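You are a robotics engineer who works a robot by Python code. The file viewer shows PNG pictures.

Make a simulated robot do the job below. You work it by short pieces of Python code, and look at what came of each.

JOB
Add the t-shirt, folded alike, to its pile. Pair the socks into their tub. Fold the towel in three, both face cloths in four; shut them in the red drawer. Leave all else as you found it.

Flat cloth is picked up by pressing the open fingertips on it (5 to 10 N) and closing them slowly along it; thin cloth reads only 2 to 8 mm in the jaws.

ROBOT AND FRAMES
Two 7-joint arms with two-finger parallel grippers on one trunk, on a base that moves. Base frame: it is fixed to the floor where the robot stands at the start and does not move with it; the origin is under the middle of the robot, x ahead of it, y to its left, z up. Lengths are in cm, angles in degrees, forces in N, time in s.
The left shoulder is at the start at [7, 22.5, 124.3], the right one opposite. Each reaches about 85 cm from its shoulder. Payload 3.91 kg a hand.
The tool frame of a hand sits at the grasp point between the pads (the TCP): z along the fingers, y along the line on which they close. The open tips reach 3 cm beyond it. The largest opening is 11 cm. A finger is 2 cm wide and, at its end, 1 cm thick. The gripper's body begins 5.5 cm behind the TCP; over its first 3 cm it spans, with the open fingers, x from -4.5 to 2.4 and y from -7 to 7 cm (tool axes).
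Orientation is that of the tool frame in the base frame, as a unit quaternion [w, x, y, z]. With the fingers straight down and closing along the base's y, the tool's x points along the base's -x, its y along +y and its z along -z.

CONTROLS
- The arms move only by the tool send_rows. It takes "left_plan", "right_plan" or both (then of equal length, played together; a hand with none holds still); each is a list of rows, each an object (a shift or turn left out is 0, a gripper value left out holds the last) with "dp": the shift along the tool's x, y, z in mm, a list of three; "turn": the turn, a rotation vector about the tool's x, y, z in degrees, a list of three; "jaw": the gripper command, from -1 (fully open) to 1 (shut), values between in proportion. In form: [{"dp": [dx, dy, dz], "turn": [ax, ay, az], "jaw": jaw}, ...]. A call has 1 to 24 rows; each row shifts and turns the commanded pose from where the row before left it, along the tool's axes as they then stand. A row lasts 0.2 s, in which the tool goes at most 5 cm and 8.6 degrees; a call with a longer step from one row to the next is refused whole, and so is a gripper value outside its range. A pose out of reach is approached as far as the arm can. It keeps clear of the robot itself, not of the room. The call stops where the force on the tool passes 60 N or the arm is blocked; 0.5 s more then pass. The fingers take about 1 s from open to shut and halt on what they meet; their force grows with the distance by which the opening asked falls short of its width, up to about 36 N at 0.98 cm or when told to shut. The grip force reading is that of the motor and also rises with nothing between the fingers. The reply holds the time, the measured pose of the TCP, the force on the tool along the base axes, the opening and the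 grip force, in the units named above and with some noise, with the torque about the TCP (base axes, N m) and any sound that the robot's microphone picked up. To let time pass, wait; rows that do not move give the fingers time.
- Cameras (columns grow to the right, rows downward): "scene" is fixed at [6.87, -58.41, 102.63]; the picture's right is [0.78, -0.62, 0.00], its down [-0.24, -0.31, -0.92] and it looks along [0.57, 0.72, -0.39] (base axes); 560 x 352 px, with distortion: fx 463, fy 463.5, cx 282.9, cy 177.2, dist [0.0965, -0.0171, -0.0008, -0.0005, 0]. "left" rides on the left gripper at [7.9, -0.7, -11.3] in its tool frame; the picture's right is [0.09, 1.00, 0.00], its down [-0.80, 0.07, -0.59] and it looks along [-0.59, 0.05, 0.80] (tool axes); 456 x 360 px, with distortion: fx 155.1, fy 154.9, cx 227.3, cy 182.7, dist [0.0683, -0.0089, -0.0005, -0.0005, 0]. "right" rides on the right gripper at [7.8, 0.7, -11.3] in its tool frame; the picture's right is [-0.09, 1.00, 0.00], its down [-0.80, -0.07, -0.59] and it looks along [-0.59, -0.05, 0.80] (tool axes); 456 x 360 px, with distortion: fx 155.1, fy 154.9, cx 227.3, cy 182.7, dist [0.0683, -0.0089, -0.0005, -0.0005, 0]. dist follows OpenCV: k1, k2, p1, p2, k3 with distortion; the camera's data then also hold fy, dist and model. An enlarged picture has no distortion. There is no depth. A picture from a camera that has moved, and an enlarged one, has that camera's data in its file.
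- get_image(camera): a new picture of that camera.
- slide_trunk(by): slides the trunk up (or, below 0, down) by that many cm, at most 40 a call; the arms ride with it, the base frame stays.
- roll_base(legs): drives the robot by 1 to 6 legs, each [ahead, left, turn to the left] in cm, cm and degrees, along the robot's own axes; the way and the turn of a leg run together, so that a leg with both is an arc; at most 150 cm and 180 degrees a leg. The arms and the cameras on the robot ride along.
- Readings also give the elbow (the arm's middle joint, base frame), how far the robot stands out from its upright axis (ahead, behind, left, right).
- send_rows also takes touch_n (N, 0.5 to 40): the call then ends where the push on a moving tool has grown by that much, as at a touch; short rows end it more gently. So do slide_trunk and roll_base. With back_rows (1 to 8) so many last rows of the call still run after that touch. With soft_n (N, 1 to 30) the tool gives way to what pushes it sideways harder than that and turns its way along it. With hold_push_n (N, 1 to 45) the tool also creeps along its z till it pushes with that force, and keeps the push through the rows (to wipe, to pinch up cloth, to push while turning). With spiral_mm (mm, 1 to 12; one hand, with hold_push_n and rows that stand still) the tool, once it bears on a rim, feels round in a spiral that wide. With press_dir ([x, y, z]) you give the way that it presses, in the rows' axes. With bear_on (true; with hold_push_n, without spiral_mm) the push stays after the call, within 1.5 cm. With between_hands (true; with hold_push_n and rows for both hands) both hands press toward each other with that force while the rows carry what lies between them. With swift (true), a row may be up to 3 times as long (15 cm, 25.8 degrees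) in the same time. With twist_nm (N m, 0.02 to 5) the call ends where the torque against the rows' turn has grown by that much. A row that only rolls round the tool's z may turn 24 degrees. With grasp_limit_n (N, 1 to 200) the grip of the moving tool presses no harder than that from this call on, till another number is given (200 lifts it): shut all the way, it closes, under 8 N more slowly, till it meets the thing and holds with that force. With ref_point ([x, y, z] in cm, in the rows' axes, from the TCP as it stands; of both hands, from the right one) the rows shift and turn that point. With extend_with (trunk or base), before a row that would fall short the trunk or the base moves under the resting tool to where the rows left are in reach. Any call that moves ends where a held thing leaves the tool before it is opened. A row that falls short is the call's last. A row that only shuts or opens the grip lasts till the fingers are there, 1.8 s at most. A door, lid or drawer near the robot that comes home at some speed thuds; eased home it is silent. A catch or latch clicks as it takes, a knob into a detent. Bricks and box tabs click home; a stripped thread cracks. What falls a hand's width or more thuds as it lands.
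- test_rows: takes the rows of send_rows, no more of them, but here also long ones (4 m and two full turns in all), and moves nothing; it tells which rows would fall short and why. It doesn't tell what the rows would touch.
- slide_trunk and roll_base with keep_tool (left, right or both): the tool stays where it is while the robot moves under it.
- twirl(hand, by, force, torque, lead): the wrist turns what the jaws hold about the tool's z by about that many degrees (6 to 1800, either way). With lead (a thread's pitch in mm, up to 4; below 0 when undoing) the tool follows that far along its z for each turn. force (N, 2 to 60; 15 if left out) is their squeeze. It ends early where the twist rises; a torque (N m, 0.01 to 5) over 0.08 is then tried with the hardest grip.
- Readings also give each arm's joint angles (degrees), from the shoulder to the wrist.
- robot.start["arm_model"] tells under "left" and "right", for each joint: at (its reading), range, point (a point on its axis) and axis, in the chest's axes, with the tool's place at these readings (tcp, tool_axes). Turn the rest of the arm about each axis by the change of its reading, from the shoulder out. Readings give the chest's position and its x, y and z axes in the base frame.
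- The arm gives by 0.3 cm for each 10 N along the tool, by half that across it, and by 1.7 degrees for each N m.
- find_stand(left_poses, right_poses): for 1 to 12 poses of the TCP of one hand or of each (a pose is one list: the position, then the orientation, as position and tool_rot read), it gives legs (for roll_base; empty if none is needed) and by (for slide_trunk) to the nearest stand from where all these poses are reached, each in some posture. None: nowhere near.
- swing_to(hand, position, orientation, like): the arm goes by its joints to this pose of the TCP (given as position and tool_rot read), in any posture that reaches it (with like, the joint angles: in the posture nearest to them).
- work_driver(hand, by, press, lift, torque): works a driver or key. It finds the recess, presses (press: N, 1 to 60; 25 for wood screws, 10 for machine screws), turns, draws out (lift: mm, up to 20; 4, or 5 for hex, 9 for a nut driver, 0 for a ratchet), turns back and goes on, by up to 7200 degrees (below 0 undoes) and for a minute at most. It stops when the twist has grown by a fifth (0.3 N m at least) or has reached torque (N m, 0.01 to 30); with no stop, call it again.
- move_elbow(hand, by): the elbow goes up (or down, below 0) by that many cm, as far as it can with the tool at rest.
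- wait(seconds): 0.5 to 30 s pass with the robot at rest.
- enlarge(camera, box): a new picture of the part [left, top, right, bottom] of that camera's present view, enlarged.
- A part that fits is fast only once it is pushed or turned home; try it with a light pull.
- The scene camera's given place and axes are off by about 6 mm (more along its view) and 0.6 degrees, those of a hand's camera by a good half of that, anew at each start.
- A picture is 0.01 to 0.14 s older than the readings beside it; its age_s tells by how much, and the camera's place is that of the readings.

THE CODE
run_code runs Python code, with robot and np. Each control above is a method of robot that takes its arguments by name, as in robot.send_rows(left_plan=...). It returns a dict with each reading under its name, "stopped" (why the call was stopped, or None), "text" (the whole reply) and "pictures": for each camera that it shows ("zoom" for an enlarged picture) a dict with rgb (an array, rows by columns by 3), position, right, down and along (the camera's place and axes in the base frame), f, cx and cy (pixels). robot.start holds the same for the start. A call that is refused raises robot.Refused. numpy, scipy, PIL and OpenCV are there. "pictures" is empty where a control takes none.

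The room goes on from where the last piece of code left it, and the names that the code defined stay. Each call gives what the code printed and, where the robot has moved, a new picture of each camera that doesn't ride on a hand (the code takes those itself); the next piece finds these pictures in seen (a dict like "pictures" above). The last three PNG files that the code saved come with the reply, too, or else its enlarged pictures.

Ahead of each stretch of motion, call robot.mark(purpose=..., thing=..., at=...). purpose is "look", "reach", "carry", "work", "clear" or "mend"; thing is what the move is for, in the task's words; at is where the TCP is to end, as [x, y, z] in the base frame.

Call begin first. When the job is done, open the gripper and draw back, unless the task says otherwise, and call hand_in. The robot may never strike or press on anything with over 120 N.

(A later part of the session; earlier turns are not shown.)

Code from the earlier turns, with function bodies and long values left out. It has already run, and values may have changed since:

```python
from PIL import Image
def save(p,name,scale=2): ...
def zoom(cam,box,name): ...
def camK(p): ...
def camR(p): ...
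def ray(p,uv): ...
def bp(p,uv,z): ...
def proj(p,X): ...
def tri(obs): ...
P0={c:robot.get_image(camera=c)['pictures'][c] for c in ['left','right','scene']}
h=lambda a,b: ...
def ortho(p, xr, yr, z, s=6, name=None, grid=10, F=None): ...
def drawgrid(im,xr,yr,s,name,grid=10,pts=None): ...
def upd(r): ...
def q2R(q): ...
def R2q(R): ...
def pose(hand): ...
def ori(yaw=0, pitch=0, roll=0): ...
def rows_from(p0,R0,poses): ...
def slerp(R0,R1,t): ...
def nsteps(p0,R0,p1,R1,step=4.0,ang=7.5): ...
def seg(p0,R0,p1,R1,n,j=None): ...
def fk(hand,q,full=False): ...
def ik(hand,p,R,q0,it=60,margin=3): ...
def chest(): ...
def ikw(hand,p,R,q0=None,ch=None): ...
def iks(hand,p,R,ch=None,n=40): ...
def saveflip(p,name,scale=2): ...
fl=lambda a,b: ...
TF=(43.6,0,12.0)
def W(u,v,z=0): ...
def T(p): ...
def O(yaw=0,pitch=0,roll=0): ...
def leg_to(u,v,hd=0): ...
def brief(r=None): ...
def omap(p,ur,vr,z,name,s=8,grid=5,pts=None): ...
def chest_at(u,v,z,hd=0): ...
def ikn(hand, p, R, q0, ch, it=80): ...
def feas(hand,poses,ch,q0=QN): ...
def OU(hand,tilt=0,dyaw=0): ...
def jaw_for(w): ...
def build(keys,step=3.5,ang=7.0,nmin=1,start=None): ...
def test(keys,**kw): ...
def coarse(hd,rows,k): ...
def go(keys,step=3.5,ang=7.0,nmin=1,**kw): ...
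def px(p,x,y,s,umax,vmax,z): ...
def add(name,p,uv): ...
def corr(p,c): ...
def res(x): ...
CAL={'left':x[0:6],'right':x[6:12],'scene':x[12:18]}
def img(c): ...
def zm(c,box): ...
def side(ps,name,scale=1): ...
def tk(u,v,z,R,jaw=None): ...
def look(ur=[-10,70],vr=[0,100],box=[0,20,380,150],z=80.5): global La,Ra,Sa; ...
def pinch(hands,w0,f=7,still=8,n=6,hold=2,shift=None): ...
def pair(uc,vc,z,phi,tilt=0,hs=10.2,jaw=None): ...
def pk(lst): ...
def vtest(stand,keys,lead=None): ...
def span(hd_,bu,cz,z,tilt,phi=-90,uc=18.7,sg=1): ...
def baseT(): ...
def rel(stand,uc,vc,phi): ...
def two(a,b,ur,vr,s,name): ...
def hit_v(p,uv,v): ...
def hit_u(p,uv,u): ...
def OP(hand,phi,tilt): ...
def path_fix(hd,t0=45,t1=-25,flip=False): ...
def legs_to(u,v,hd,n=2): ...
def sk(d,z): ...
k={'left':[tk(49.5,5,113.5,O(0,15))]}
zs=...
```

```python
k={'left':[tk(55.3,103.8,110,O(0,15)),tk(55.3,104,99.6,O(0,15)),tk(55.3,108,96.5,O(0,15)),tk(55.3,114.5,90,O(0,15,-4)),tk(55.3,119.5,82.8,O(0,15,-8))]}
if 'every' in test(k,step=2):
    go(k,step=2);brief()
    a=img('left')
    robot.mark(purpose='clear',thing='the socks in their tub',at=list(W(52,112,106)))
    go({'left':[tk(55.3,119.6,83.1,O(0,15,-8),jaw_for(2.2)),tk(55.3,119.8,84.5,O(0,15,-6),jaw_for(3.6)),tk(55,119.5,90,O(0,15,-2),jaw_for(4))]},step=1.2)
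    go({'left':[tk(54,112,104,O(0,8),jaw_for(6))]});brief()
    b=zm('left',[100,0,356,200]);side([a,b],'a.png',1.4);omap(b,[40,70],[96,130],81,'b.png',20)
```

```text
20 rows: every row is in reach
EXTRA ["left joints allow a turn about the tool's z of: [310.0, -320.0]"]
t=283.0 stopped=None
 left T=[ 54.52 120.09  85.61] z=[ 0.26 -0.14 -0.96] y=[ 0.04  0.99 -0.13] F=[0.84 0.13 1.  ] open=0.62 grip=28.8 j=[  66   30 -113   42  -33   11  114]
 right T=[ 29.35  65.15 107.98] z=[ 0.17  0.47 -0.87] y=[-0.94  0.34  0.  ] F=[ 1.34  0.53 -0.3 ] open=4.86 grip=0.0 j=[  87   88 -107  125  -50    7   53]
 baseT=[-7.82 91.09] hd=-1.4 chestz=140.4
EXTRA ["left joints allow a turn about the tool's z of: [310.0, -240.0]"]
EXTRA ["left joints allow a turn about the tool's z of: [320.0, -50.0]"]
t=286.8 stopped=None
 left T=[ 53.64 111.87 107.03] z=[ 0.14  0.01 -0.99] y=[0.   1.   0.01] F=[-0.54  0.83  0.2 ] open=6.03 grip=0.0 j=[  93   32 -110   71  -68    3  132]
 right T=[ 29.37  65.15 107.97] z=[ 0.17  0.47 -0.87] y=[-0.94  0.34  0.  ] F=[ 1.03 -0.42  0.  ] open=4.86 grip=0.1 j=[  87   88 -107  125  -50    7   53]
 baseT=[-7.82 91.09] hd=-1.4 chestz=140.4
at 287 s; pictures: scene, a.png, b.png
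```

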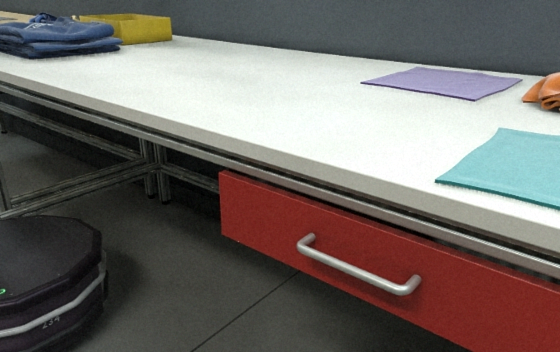

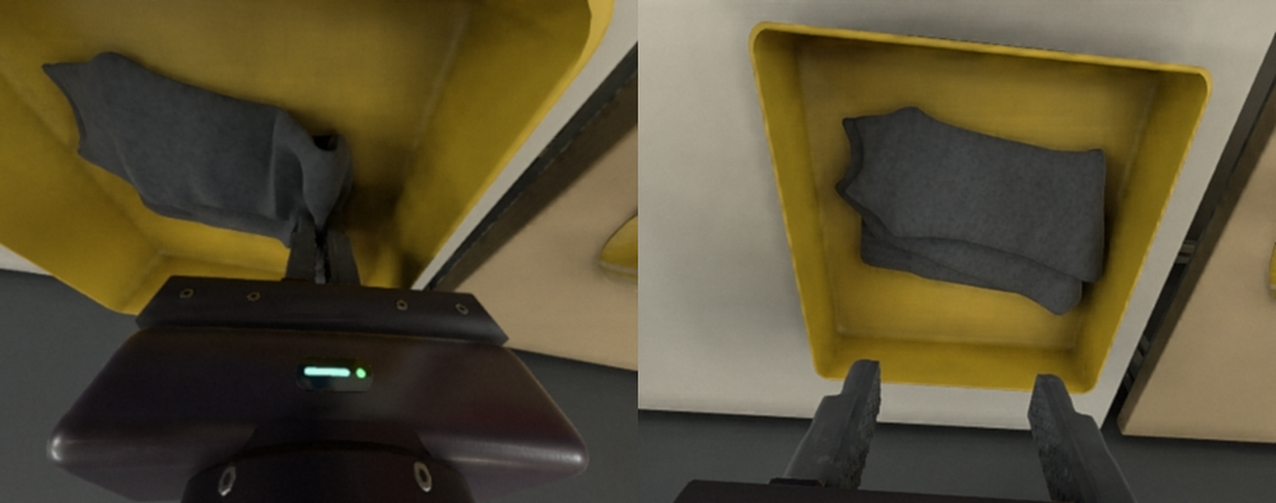

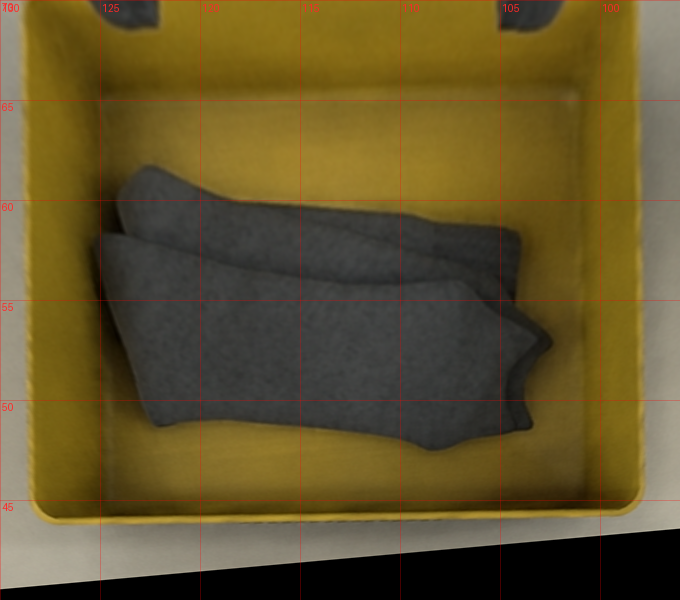

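```python
robot.mark(purpose='reach',thing='the towel (two corners)',at=list(W(48,-42,104)))
r=upd(robot.roll_base(legs=[leg_to(-13,-22,0)]));print(r['stopped']);brief()
k={'left':[(48,-17,106,O(-60,18),jaw_for(4))],'right':[(44,-48,106,O(25,8),jaw_for(4))]}
if 'every' in test(k):
    go(k);brief()
    La=img('left');Ra=img('right');side([La,Ra],'a.png',1.4)
```

```text
None
t=293.2 stopped=None
 left T=[ 48.26   1.32 107.  ] z=[ 0.14  0.01 -0.99] y=[-0.03  1.    0.01] F=[2.18 1.58 3.6 ] open=6.03 grip=0.1 j=[  93   32 -110   71  -67    3  132]
 right T=[ 25.54 -46.17 107.97] z=[ 0.15  0.48 -0.87] y=[-0.95  0.31  0.  ] F=[-0.06  0.22 -1.2 ] open=4.86 grip=0.0 j=[  87   88 -107  125  -50    7   53]
 baseT=[-11.97 -21.31] hd=0.2 chestz=140.4
9 rows: every row is in reach
EXTRA ["left joints allow a turn about the tool's z of: [280.0, -110.0]", "right joints allow a turn about the tool's z of: [70.0, -290.0]"]
t=296.7 stopped=None
 left T=[ 48.04 -16.9  106.07] z=[ 0.15 -0.27 -0.95] y=[ 0.87  0.5  -0.  ] F=[ 0.91 -1.01  1.4 ] open=3.94 grip=0.0 j=[  93   18 -113   71  -51   11   87]
 right T=[ 44.02 -47.86 106.09] z=[ 0.13  0.06 -0.99] y=[-0.42  0.91 -0.  ] F=[-0.77 -0.76 -0.8 ] open=4.07 grip=0.0 j=[  89   48 -103   84  -68   -1  102]
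 baseT=[-11.97 -21.28] hd=0.2 chestz=140.4
at 297 s; pictures: scene, a.png
```

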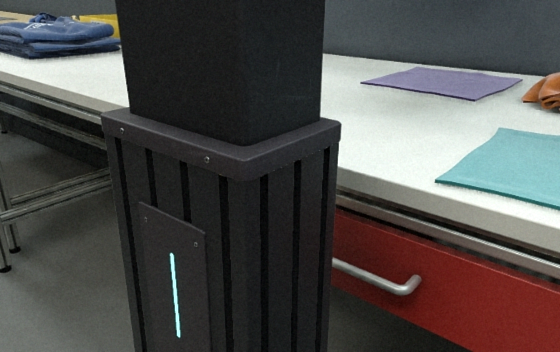

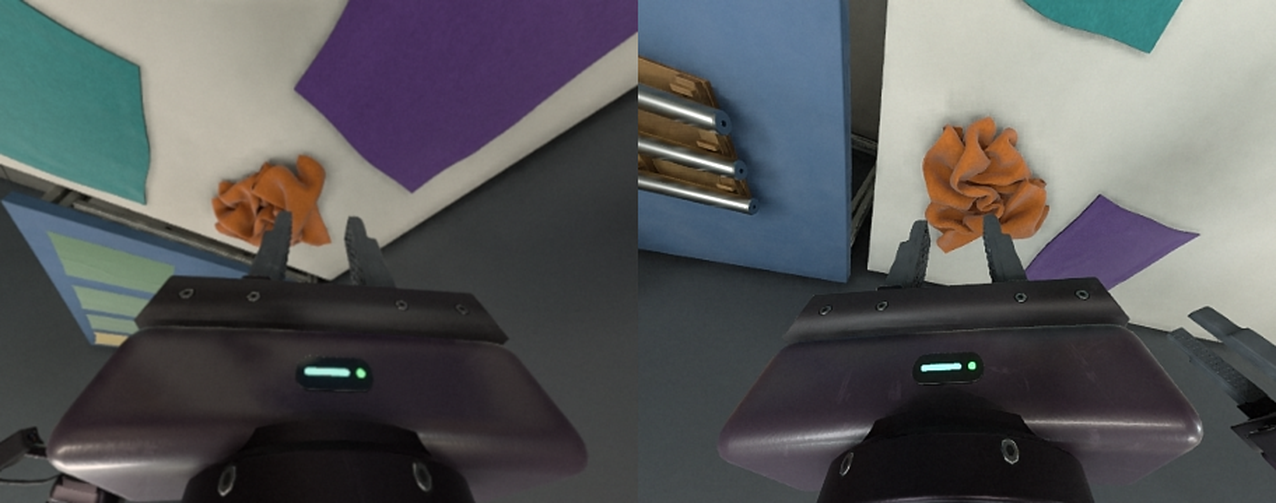

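```python
zl=zm('left',[145,100,250,185]);zr=zm('right',[190,75,305,190]);saveflip(zl,'a.png');saveflip(zr,'b.png');zs=zm('scene',[505,65,560,120]);save(zs,'c.png')
```

```text
at 297 s; pictures: a.png, b.png, c.png
```

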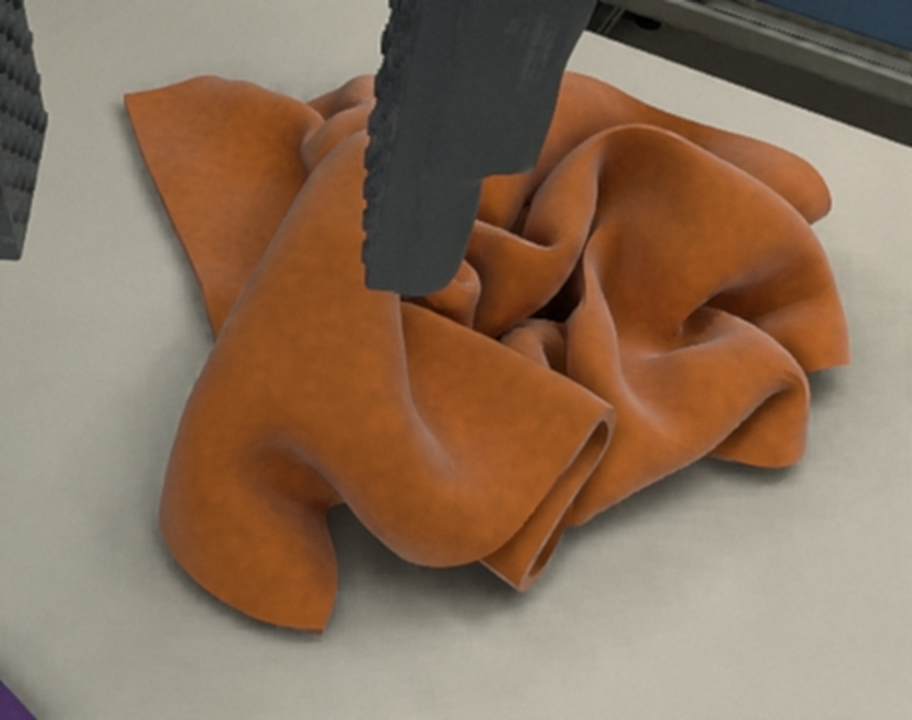

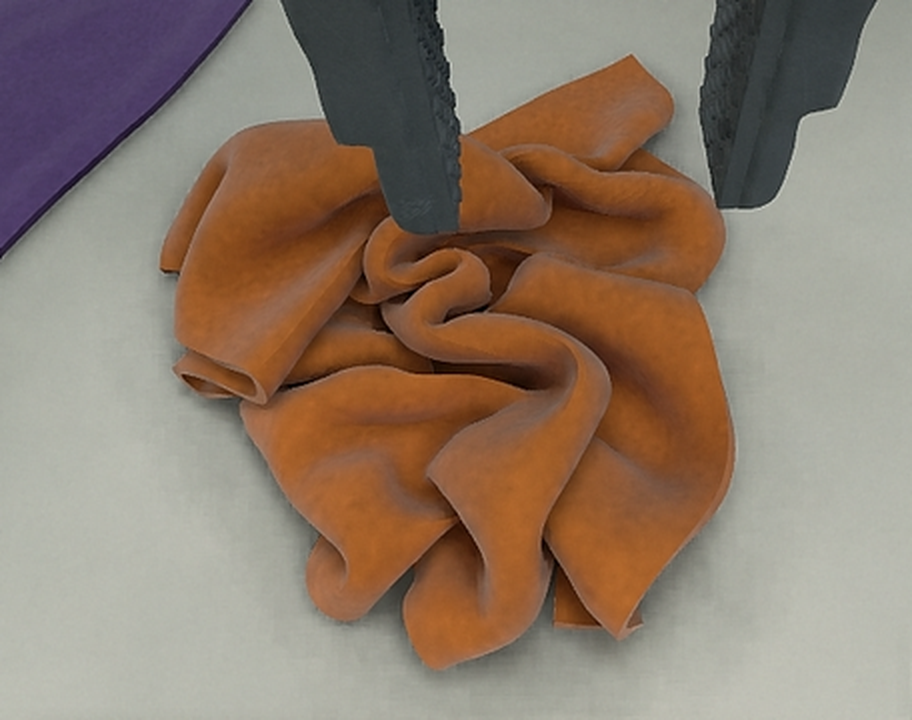

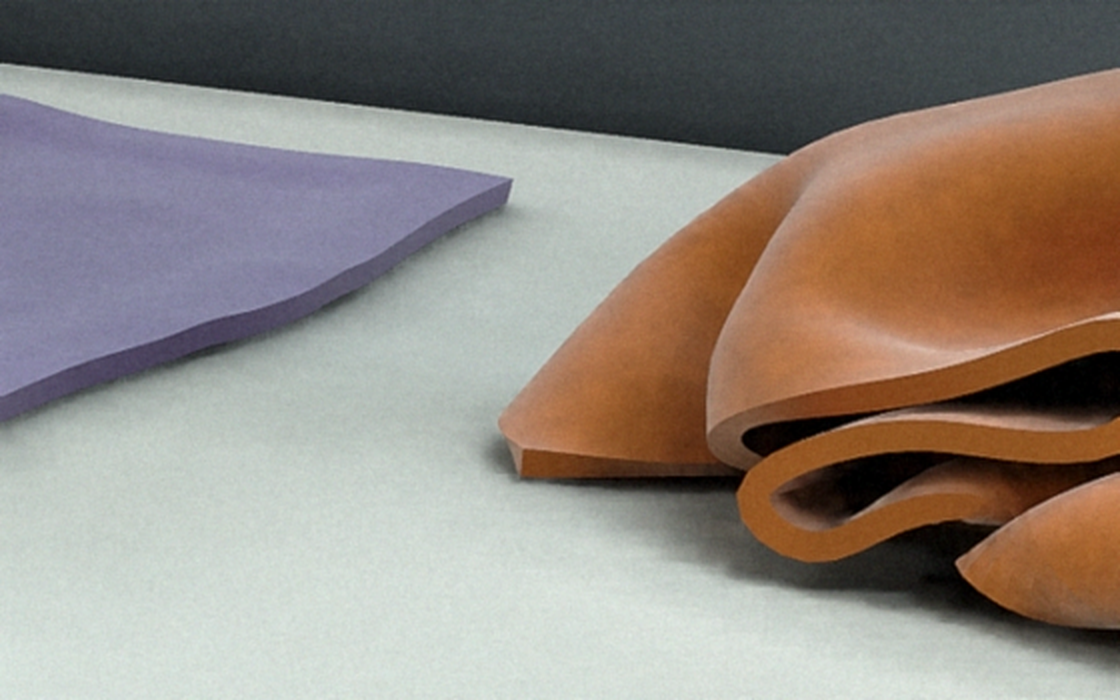

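```python
fz=lambda a,b:((911-a)/2-0.25,(719-b)/2-0.25)
for nm,o in dict(A=[(zl,fz(322,630)),(zr,fz(161,270)),(zs,h(522,450))],B=[(zl,fz(125,95)),(zr,fz(632,55))],C=[(zl,fz(848,362)),(zr,fz(437,668))],Sf=[(zl,fz(610,410)),(zr,fz(265,400))],Sf2=[(zl,fz(525,590)),(zr,fz(175,372))],cusp=[(zl,fz(797,378)),(zr,fz(455,520))],bump=[(zl,fz(205,77)),(zr,fz(673,105))]).items():
    X,e=tri(o);print(nm,T(X),e)
print('A hem',T(bp(zl,[fz(270,625),fz(220,600),fz(180,562),fz(161,520)],80.5))[:,:2].tolist())
print('B hem',T(bp(zl,[fz(170,220),fz(212,330)],80.5))[:,:2].tolist(),T(bp(zr,[fz(550,92),fz(470,130)],80.5))[:,:2].tolist())
two(ortho(zl,[36,74],[-56,-20],80.6,16,F=TF),ortho(zr,[36,74],[-56,-20],80.6,16,F=TF),[36,74],[-56,-20],16,'a.png')
```

```text
A [ 49.94 -26.6   80.26] [2.3, 0.7, 5.8]
B [ 68.15 -41.4   80.59] [0.4, 0.4]
C [ 40.57 -44.03  80.98] [0.4, 0.5]
Sf [ 45.67 -35.36  83.37] [3.4, 2.9]
Sf2 [ 45.93 -30.34  80.98] [2.1, 1.5]
cusp [ 43.15 -42.55  81.4 ] [25.7, 25.1]
bump [ 66.   -44.25  80.51] [3.1, 2.7]
A hem [[51.08168713100761, -25.63198629979953], [52.584775764992976, -25.441662417927738], [54.1422694208083, -25.73176886049381], [55.367273458160454, -26.49584497352699]]
B hem [[62.46804478552988, -36.683232769228994], [58.25176721796192, -33.27012292977091]] [[64.49528711379314, -38.41006694411887], [61.021851589845376, -35.74461872045741]]
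at 297 s; pictures: a.png
```

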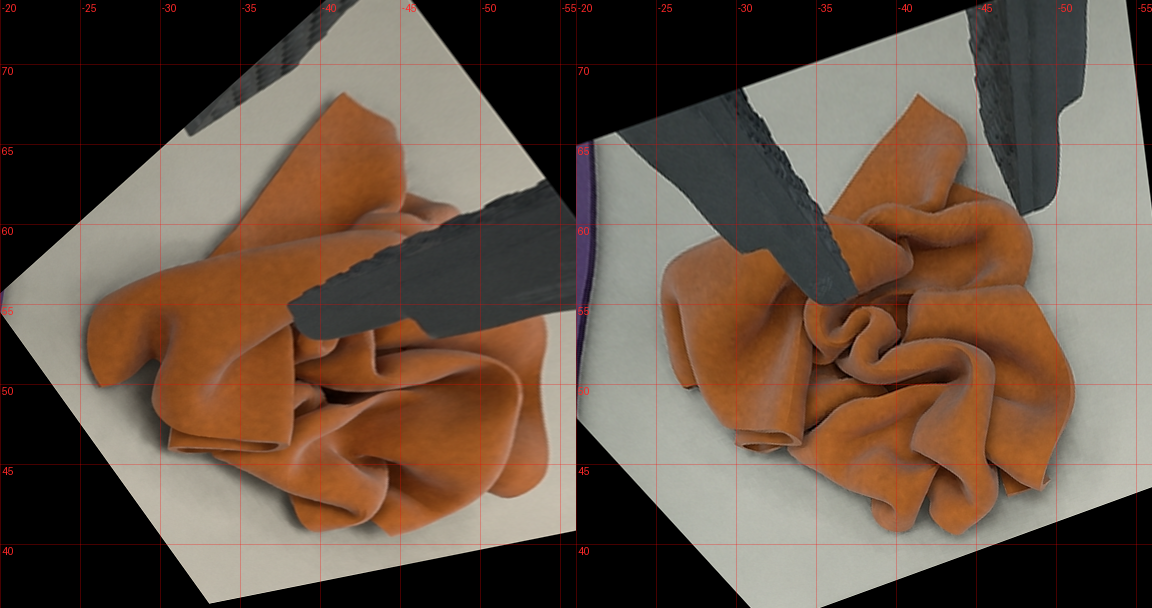

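```python
RA=O(0,15,-6);RB=O(141,-15,4)
kk={'left':[tk(51.7,-26.5,88,RA),tk(51.7,-26.5,80.4,RA),tk(48,-20,100,O(-15,10))],'right':[tk(66,-41.2,88,RB),tk(66,-41.2,80.3,RB),tk(58,-42,100,O(125,-10))]}
for st in[(-12,-21.3,0.2,124),(-8,-22,10,128),(-8,-22,10,122),(-7,-22,15,128),(-7,-22,15,122),(-7,-22,8,125)]:
    print(st,vtest(st,kk))
```

```text
(-12, -21.3, 0.2, 124) right [0, 1, 2] (joint 3 at its end (1 is at the shoulder); sh)
(-8, -22, 10, 128) left [1] (the arm would meet the robot's body; short by); right [0, 1] (joint 3 at its end (1 is at the shoulder); sh)
(-8, -22, 10, 122) right [1] (joint 3 at its end (1 is at the shoulder); sh)
(-7, -22, 15, 128) left [0, 1, 2] (the arm would meet the robot's body; short by)
(-7, -22, 15, 122) left [0, 1] (the arm would meet the robot's body; short by)
(-7, -22, 8, 125) right [1] (joint 3 at its end (1 is at the shoulder); sh)
at 297 s; pictures: scene
```

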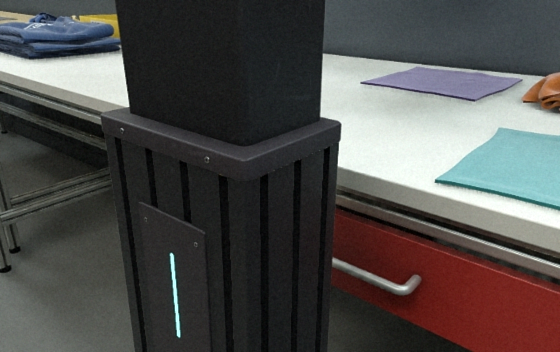

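```python
RA=O(0,24,-6);RB=O(141,-26,4)
kk={'left':[tk(51.7,-26.5,88,RA),tk(51.7,-26.5,80.2,RA),tk(48,-20,100,O(-15,15))],'right':[tk(66,-41.2,88,RB),tk(66,-41.2,80.1,RB),tk(58,-42,100,O(125,-10))]}
for st in[(-8,-22,10,126),(-8,-22,10,122),(-8,-22,6,122),(-8,-22,13,124),(-9,-22,10,122)]:
    print(st,vtest(st,kk))
La_=img('left')
print('leg',T(bp(corr(P0['right'],CAL['right']),[h(388,243)],0)),T(bp(corr(P0['left'],CAL['left']),[h(230,238)],0)))
```

```text
(-8, -22, 10, 126) ok
(-8, -22, 10, 122) ok
(-8, -22, 6, 122) ok
(-8, -22, 13, 124) ok
(-9, -22, 10, 122) ok
leg [  3.44 -53.97   0.  ] [  4.6  -53.95   0.  ]
at 297 s; pictures: scene
```

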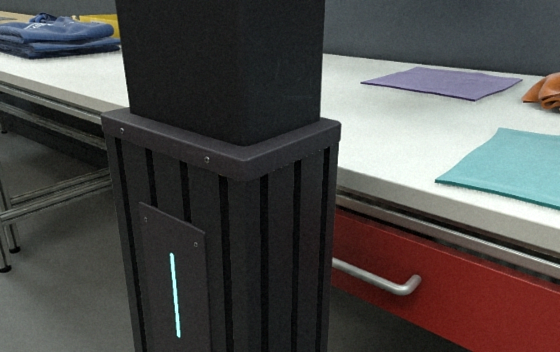

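```python
r=upd(robot.roll_base(legs=[leg_to(-8,-22,10)]));print(r['stopped'])
k={'left':[tk(51.5,-26.3,104,RA,jaw_for(4.6))],'right':[tk(57,-43,105,O(85,-5),jaw_for(3.8)),tk(66,-41.2,104,RB)]}
k['left']=[tk(51,-19,104,O(-25,22),jaw_for(4.6))]+k['left']
if 'every' in test(k):
    go(k);r=upd(robot.slide_trunk(by=-15.5));print(r['stopped']);brief()
    a=zm('left',[130,60,330,220]);b=zm('right',[130,60,330,220]);side([a,b],'a.png',1.4)
```

```text
None
16 rows: every row is in reach
EXTRA ["left joints allow a turn about the tool's z of: [140.0, -100.0]", "right joints allow a turn about the tool's z of: [330.0, -170.0]"]
None
t=305.3 stopped=None
 left T=[ 50.09 -25.92  91.37] z=[ 0.41 -0.1  -0.91] y=[ 0.04  0.99 -0.1 ] F=[0.22 0.06 2.6 ] open=4.53 grip=0.0 j=[  84   -8 -100   61  -60  -18  144]
 right T=[ 64.99 -40.28  91.37] z=[ 0.3  -0.33 -0.9 ] y=[-0.65 -0.76  0.06] F=[0.06 0.29 0.5 ] open=3.76 grip=0.0 j=[  93   16 -127   44  -65    1   -6]
 baseT=[ -8.19 -22.08] hd=10.5 chestz=124.9
at 305 s; pictures: scene, a.png
```

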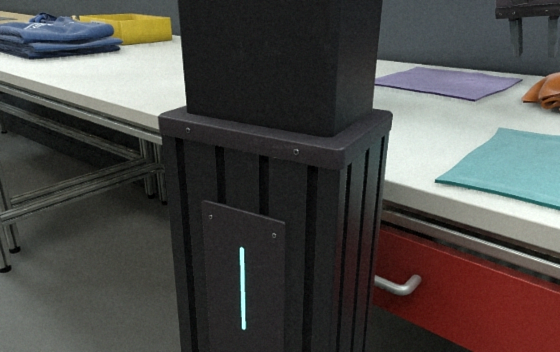

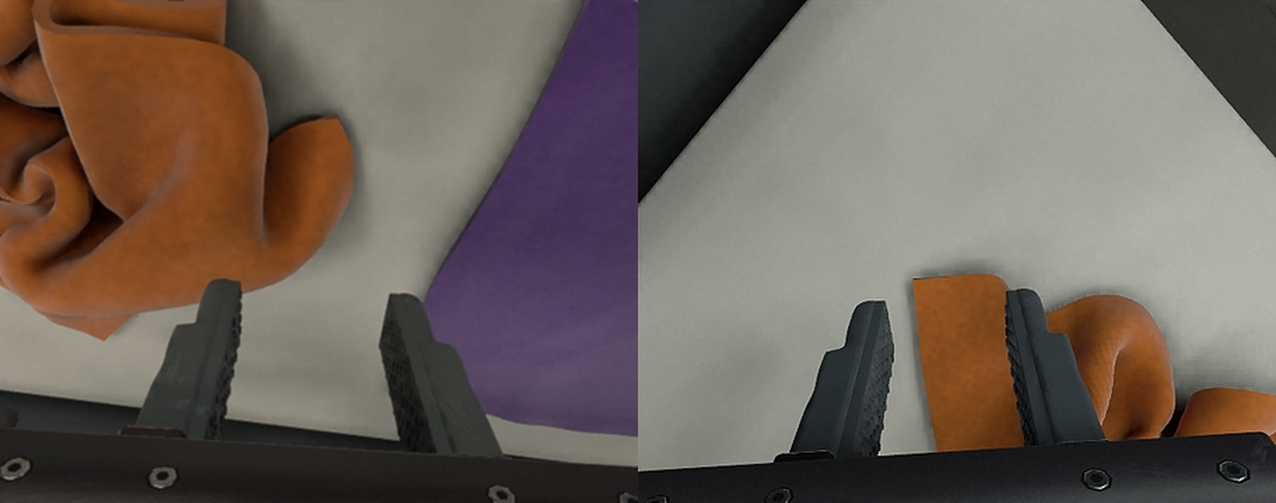

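```python
print(brief())
pl=img('left'); pr=img('right'); ps=img('scene')
save(pl,'l.png'); save(pr,'r.png'); save(ps,'s.png')
```

```text
t=305.3 stopped=None
 left T=[ 50.09 -25.92  91.37] z=[ 0.41 -0.1  -0.91] y=[ 0.04  0.99 -0.1 ] F=[0.22 0.06 2.6 ] open=4.53 grip=0.0 j=[  84   -8 -100   61  -60  -18  144]
 right T=[ 64.99 -40.28  91.37] z=[ 0.3  -0.33 -0.9 ] y=[-0.65 -0.76  0.06] F=[0.06 0.29 0.5 ] open=3.76 grip=0.0 j=[  93   16 -127   44  -65    1   -6]
 baseT=[ -8.19 -22.08] hd=10.5 chestz=124.9
None
at 305 s; pictures: l.png, r.png, s.png
```

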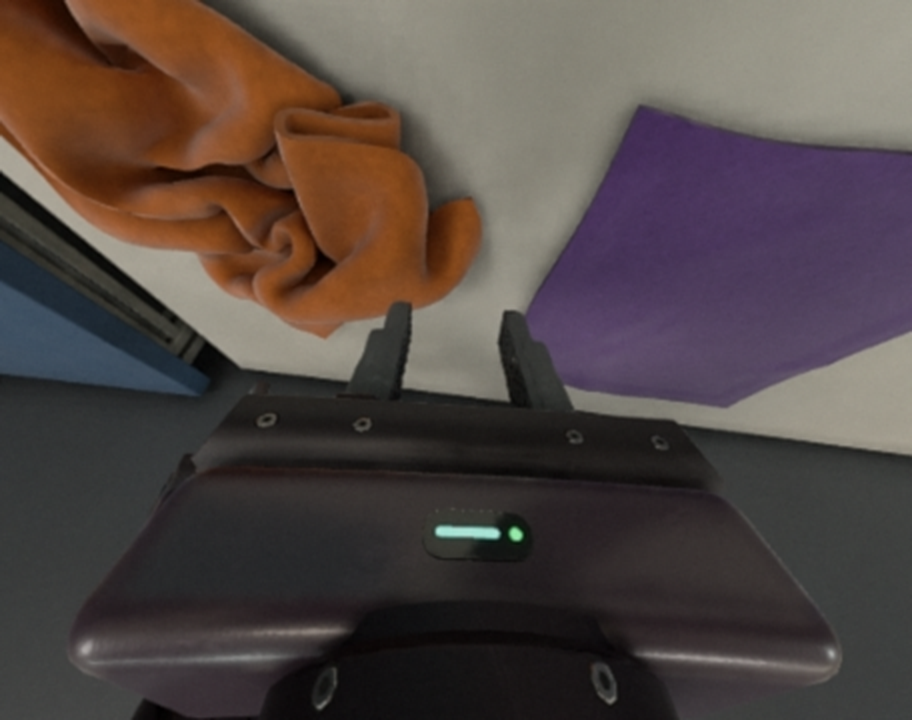

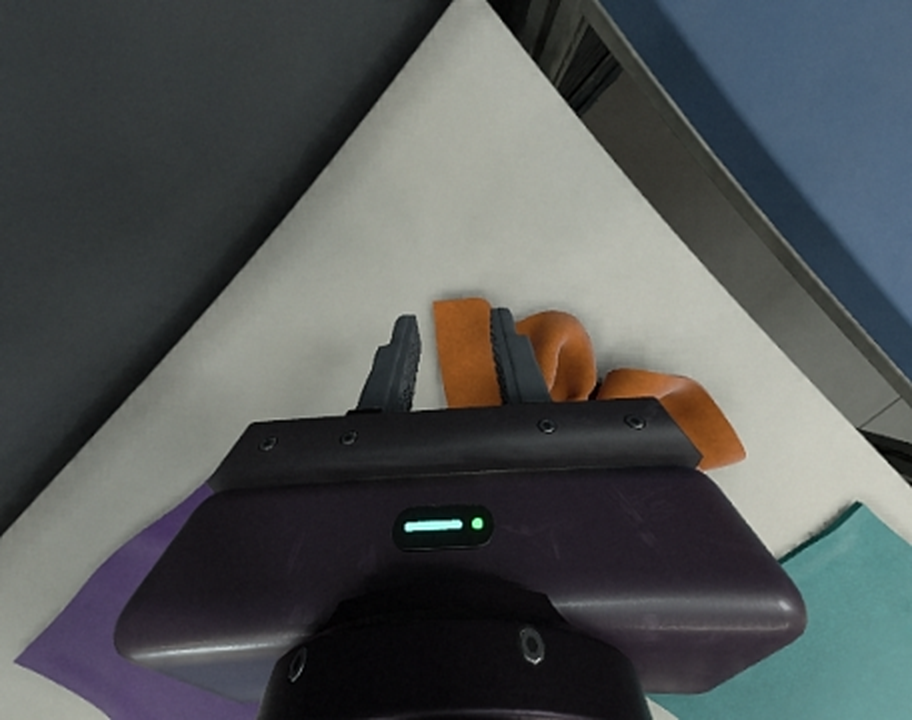

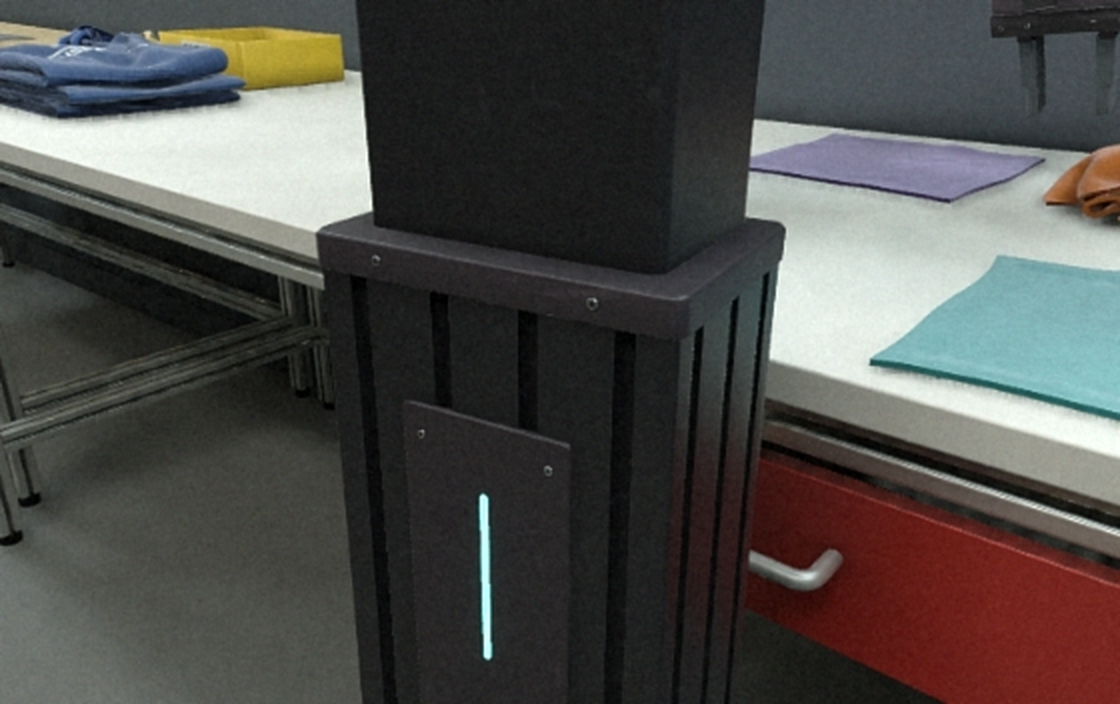

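```python
from PIL import ImageDraw
def tips(key,w):
    u,v,z,R=key[:4];c=W(u,v,z)+R.apply([0,0,3.]);out=[]
    for s in(1,-1):
        out.append([c+R.apply([x,s*(w/2+y),0]) for x,y in((-1,0),(1,0),(1,1),(-1,1))])
    return out
def ov(p,key,w,name,sc=2):
    im=Image.fromarray(np.asarray(p['rgb']).astype(np.uint8));im=im.resize((im.width*sc,im.height*sc),Image.LANCZOS);d=ImageDraw.Draw(im)
    for q in tips(key,w):
        uv=(proj(p,q)+.5)*sc;d.polygon([tuple(x) for x in uv],outline=(0,255,0))
    im.save(name)
kA=tk(51.7,-26.5,80.2,RA);kB=tk(66,-41.2,80.1,RB)
zl=zm('left',[130,30,330,190]);zr=zm('right',[160,110,360,270])
ov(zl,kA,4.5,'l.png');ov(zr,kB,3.8,'r.png')
save(zm('scene',[440,0,560,130]),'s.png')
```

```text
at 305 s; pictures: l.png, r.png, s.png
```

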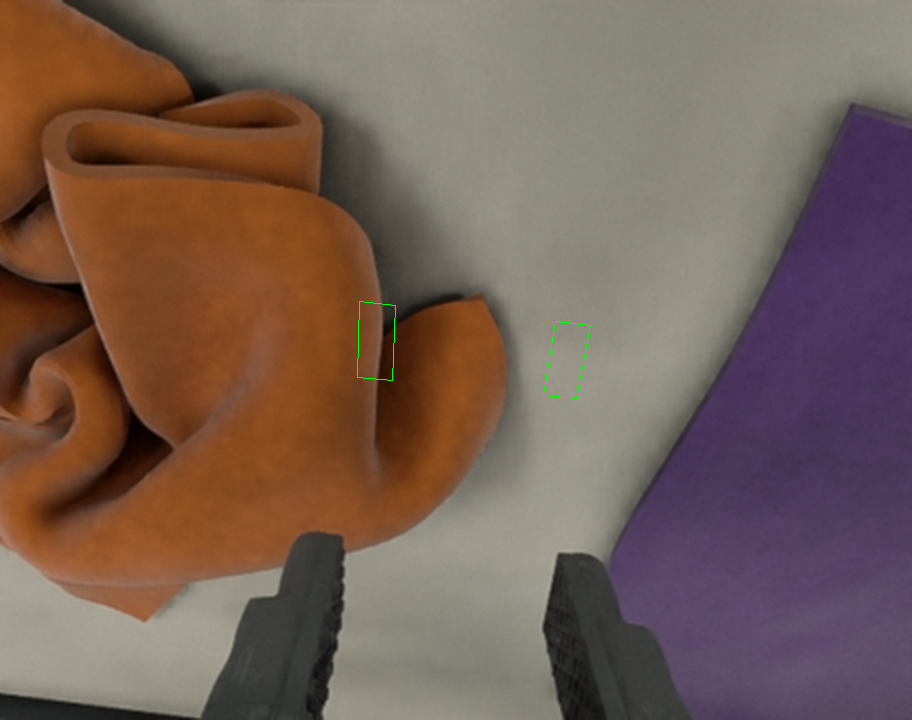

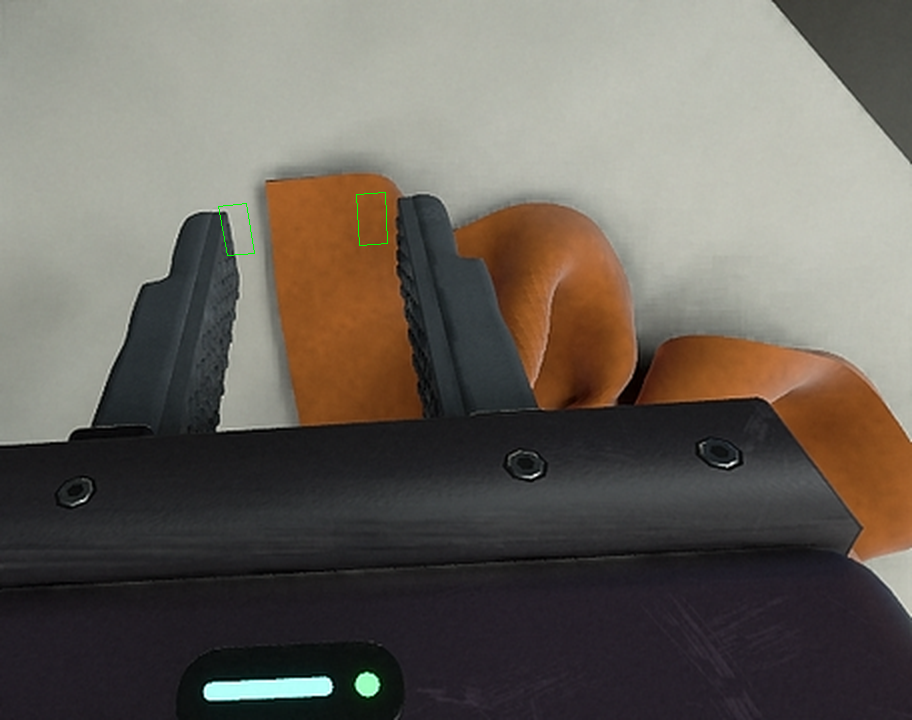

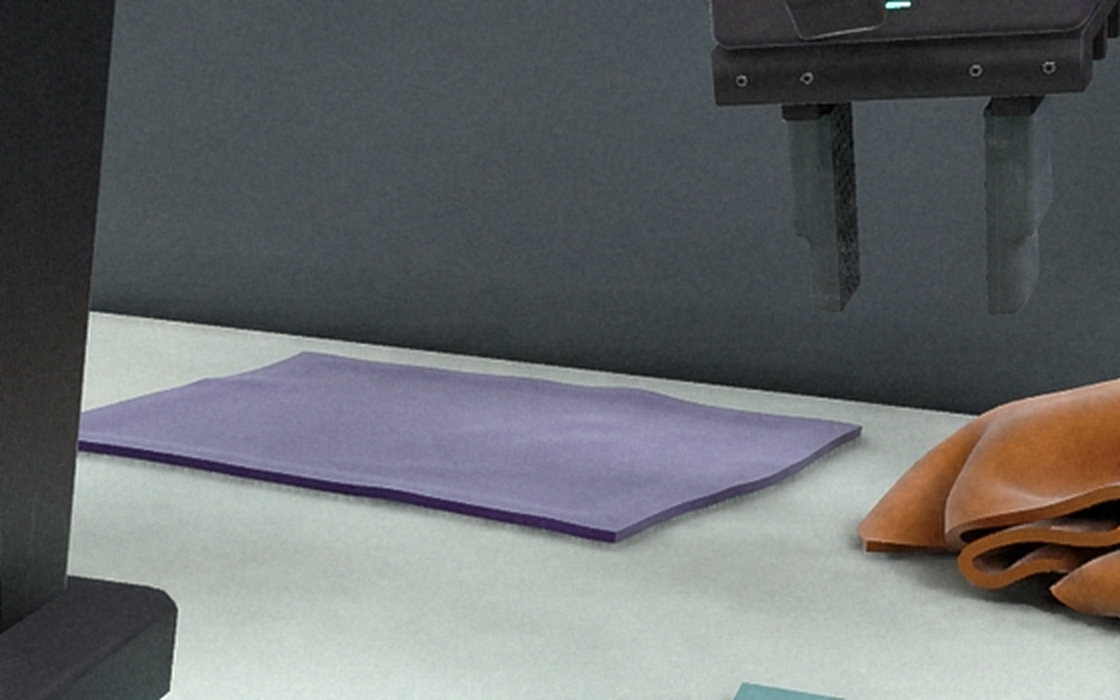

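```python
X,e=tri([(zl,h(147,620)),(zr,h(267,181))]);print(T(X),e)
zs=zm('scene',[440,0,560,130])
X,e=tri([(zl,h(483,297)),(zs,h(864,541))]);print(T(X),e)
a=zm('left',[130,140,200,195]);b=zm('right',[205,135,285,200])
save(a,'l.png');save(b,'r.png')
```

```text
[ 68.02 -41.24  80.7 ] [1.9, 2.5]
[ 50.06 -26.47  80.24] [3.0, 2.5]
at 305 s; pictures: l.png, r.png
```

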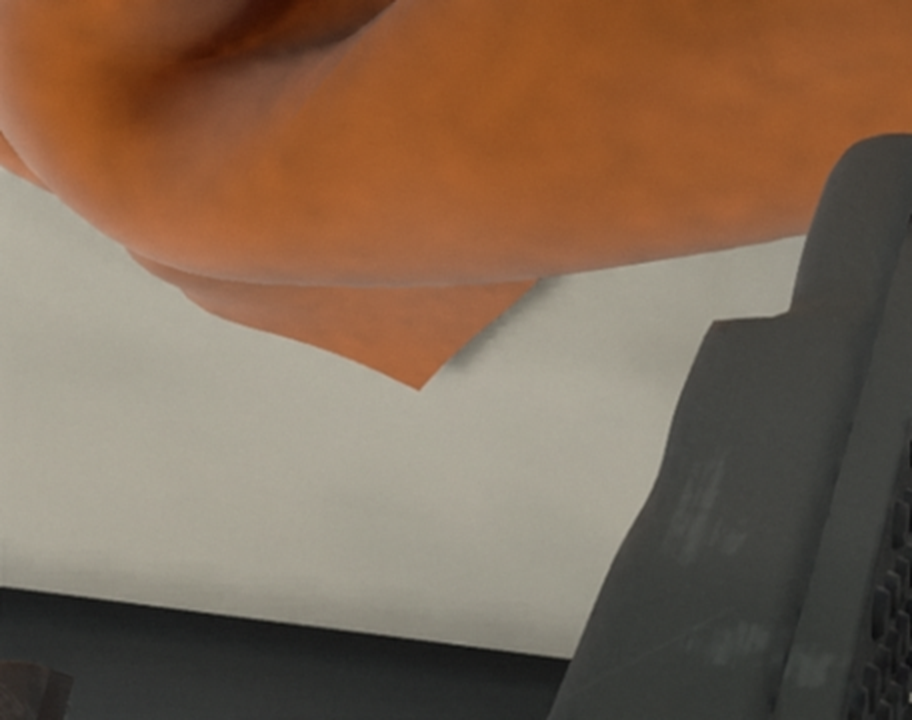

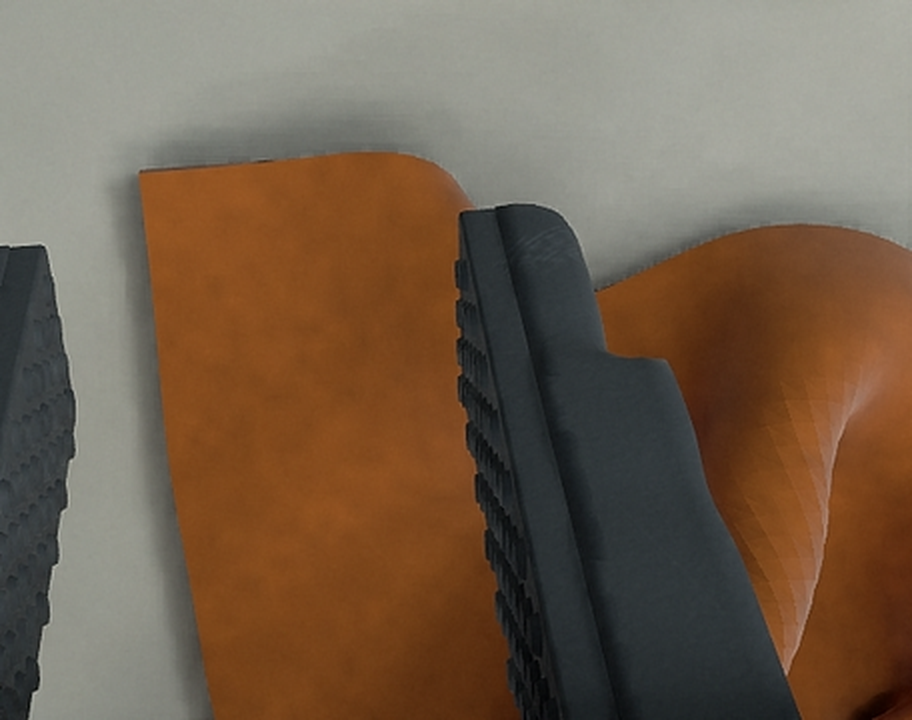

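```python
robot.mark(purpose='reach',thing='towel corners',at=list(W(*tk(51.5,-26.2,80.4,RA)[:3])))
go({'left':[tk(51.5,-26.2,81.2,RA,jaw_for(4.0))],'right':[tk(65.9,-41.1,81.2,RB,jaw_for(3.8))]},step=2.0)
brief()
pinch(['left','right'],3.9,f=7,still=6,n=6,shift={'left':(0,-0.9),'right':(-0.65,-0.77)})
zl=zm('left',[130,80,330,240]);zr=zm('right',[130,80,330,240]);save(zl,'l.png');save(zr,'r.png')
```

```text
EXTRA ["left joints allow a turn about the tool's z of: [100.0, -110.0]", "right joints allow a turn about the tool's z of: [360.0, -170.0]"]
t=307.6 stopped=None
 left T=[ 50.32 -25.93  83.93] z=[ 0.4  -0.1  -0.91] y=[ 0.04  0.99 -0.09] F=[1.06 0.18 1.6 ] open=3.94 grip=0.1 j=[  77  -11 -106   51  -52  -17  139]
 right T=[ 64.99 -40.09  83.8 ] z=[ 0.3  -0.33 -0.9 ] y=[-0.65 -0.76  0.06] F=[1.68 1.18 0.  ] open=3.76 grip=0.1 j=[  82   10 -129   29  -59    2   -8]
 baseT=[ -8.19 -22.08] hd=10.5 chestz=124.9
[]
t=311.8 stopped=None
 left T=[ 50.62 -26.77  83.7 ] z=[ 0.41 -0.11 -0.91] y=[ 0.04  0.99 -0.1 ] F=[0.86 1.66 9.1 ] open=0.20 grip=20.4 j=[  76  -14 -106   47  -51  -17  138]
 right T=[ 64.63 -41.22  83.41] z=[ 0.29 -0.34 -0.89] y=[-0.65 -0.75  0.07] F=[0.08 0.39 7.  ] open=0.59 grip=7.5 j=[  81   11 -129   30  -59    2   -9]
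 baseT=[ -8.2  -22.08] hd=10.5 chestz=124.9
at 312 s; pictures: scene, l.png, r.png
```

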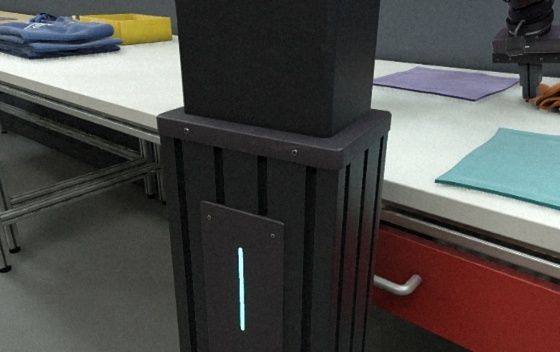

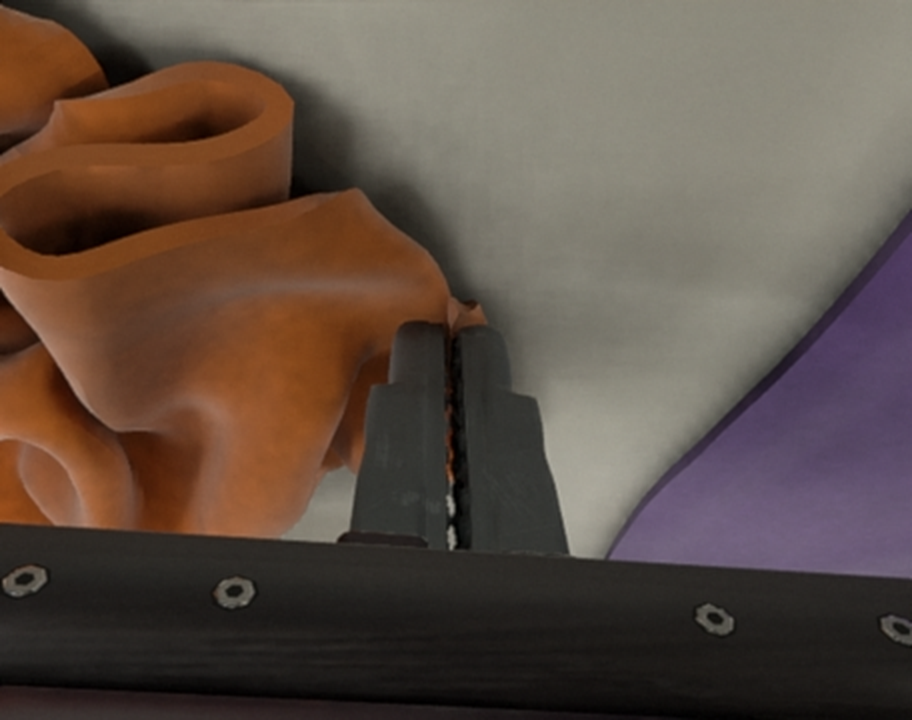

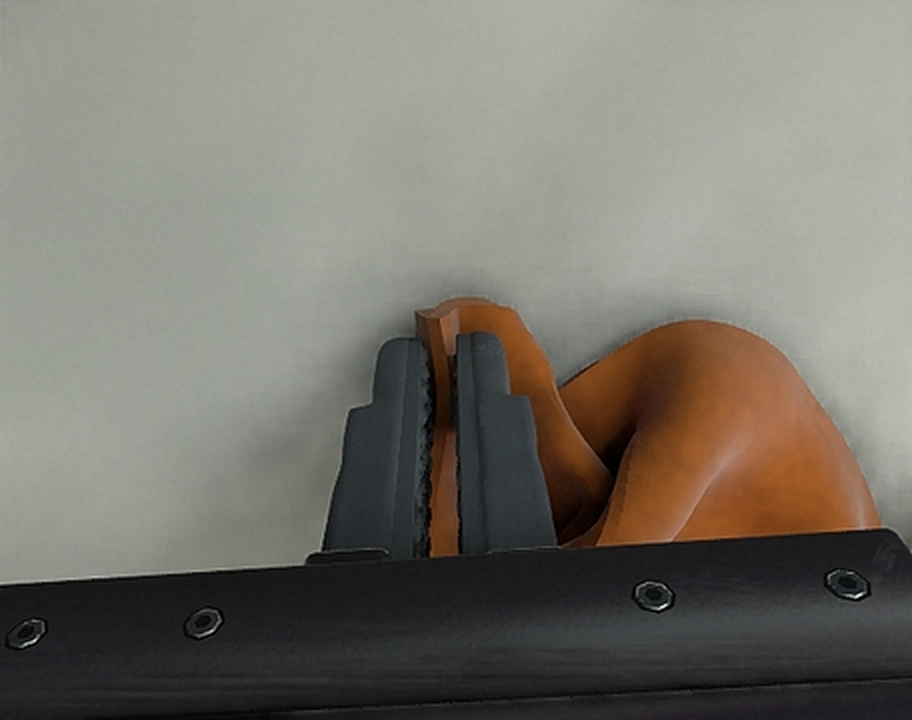

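```python
robot.mark(purpose='work',thing='towel: lift and spread',at=list(W(*tk(50.5,-23,91,O(-7,19))[:3])))
ks={'left':[tk(51.7,-26.8,82,RA,1.0),tk(50.5,-24,91,O(-7,19,-3))],'right':[tk(65.4,-42.1,82,RB,1.0),tk(62,-42.5,91,O(133,-18,2))]}
test(ks,step=2.0)
go(ks,step=2.0);brief()
pl=img('left'); pr=img('right');save(pl,'l.png');save(pr,'r.png');save(zm('scene',[400,0,560,130]),'s.png')
```

```text
6 rows: every row is in reach
EXTRA ["left joints allow a turn about the tool's z of: [170.0, -80.0]", "right joints allow a turn about the tool's z of: [190.0, -180.0]"]
t=314.2 stopped=None
 left T=[ 49.58 -23.82  93.55] z=[ 0.31 -0.09 -0.95] y=[ 0.14  0.99 -0.05] F=[ 0.3  -0.98  1.2 ] open=0.18 grip=20.0 j=[ 88  -6 -99  60 -66 -10 138]
 right T=[ 61.51 -41.83  93.38] z=[ 0.18 -0.24 -0.95] y=[-0.74 -0.68  0.03] F=[-0.78  0.17 -3.  ] open=0.55 grip=5.2 j=[  96   25 -119   53  -72    2   -3]
 baseT=[ -8.19 -22.08] hd=10.5 chestz=124.9
at 314 s; pictures: scene, l.png, r.png, s.png
```

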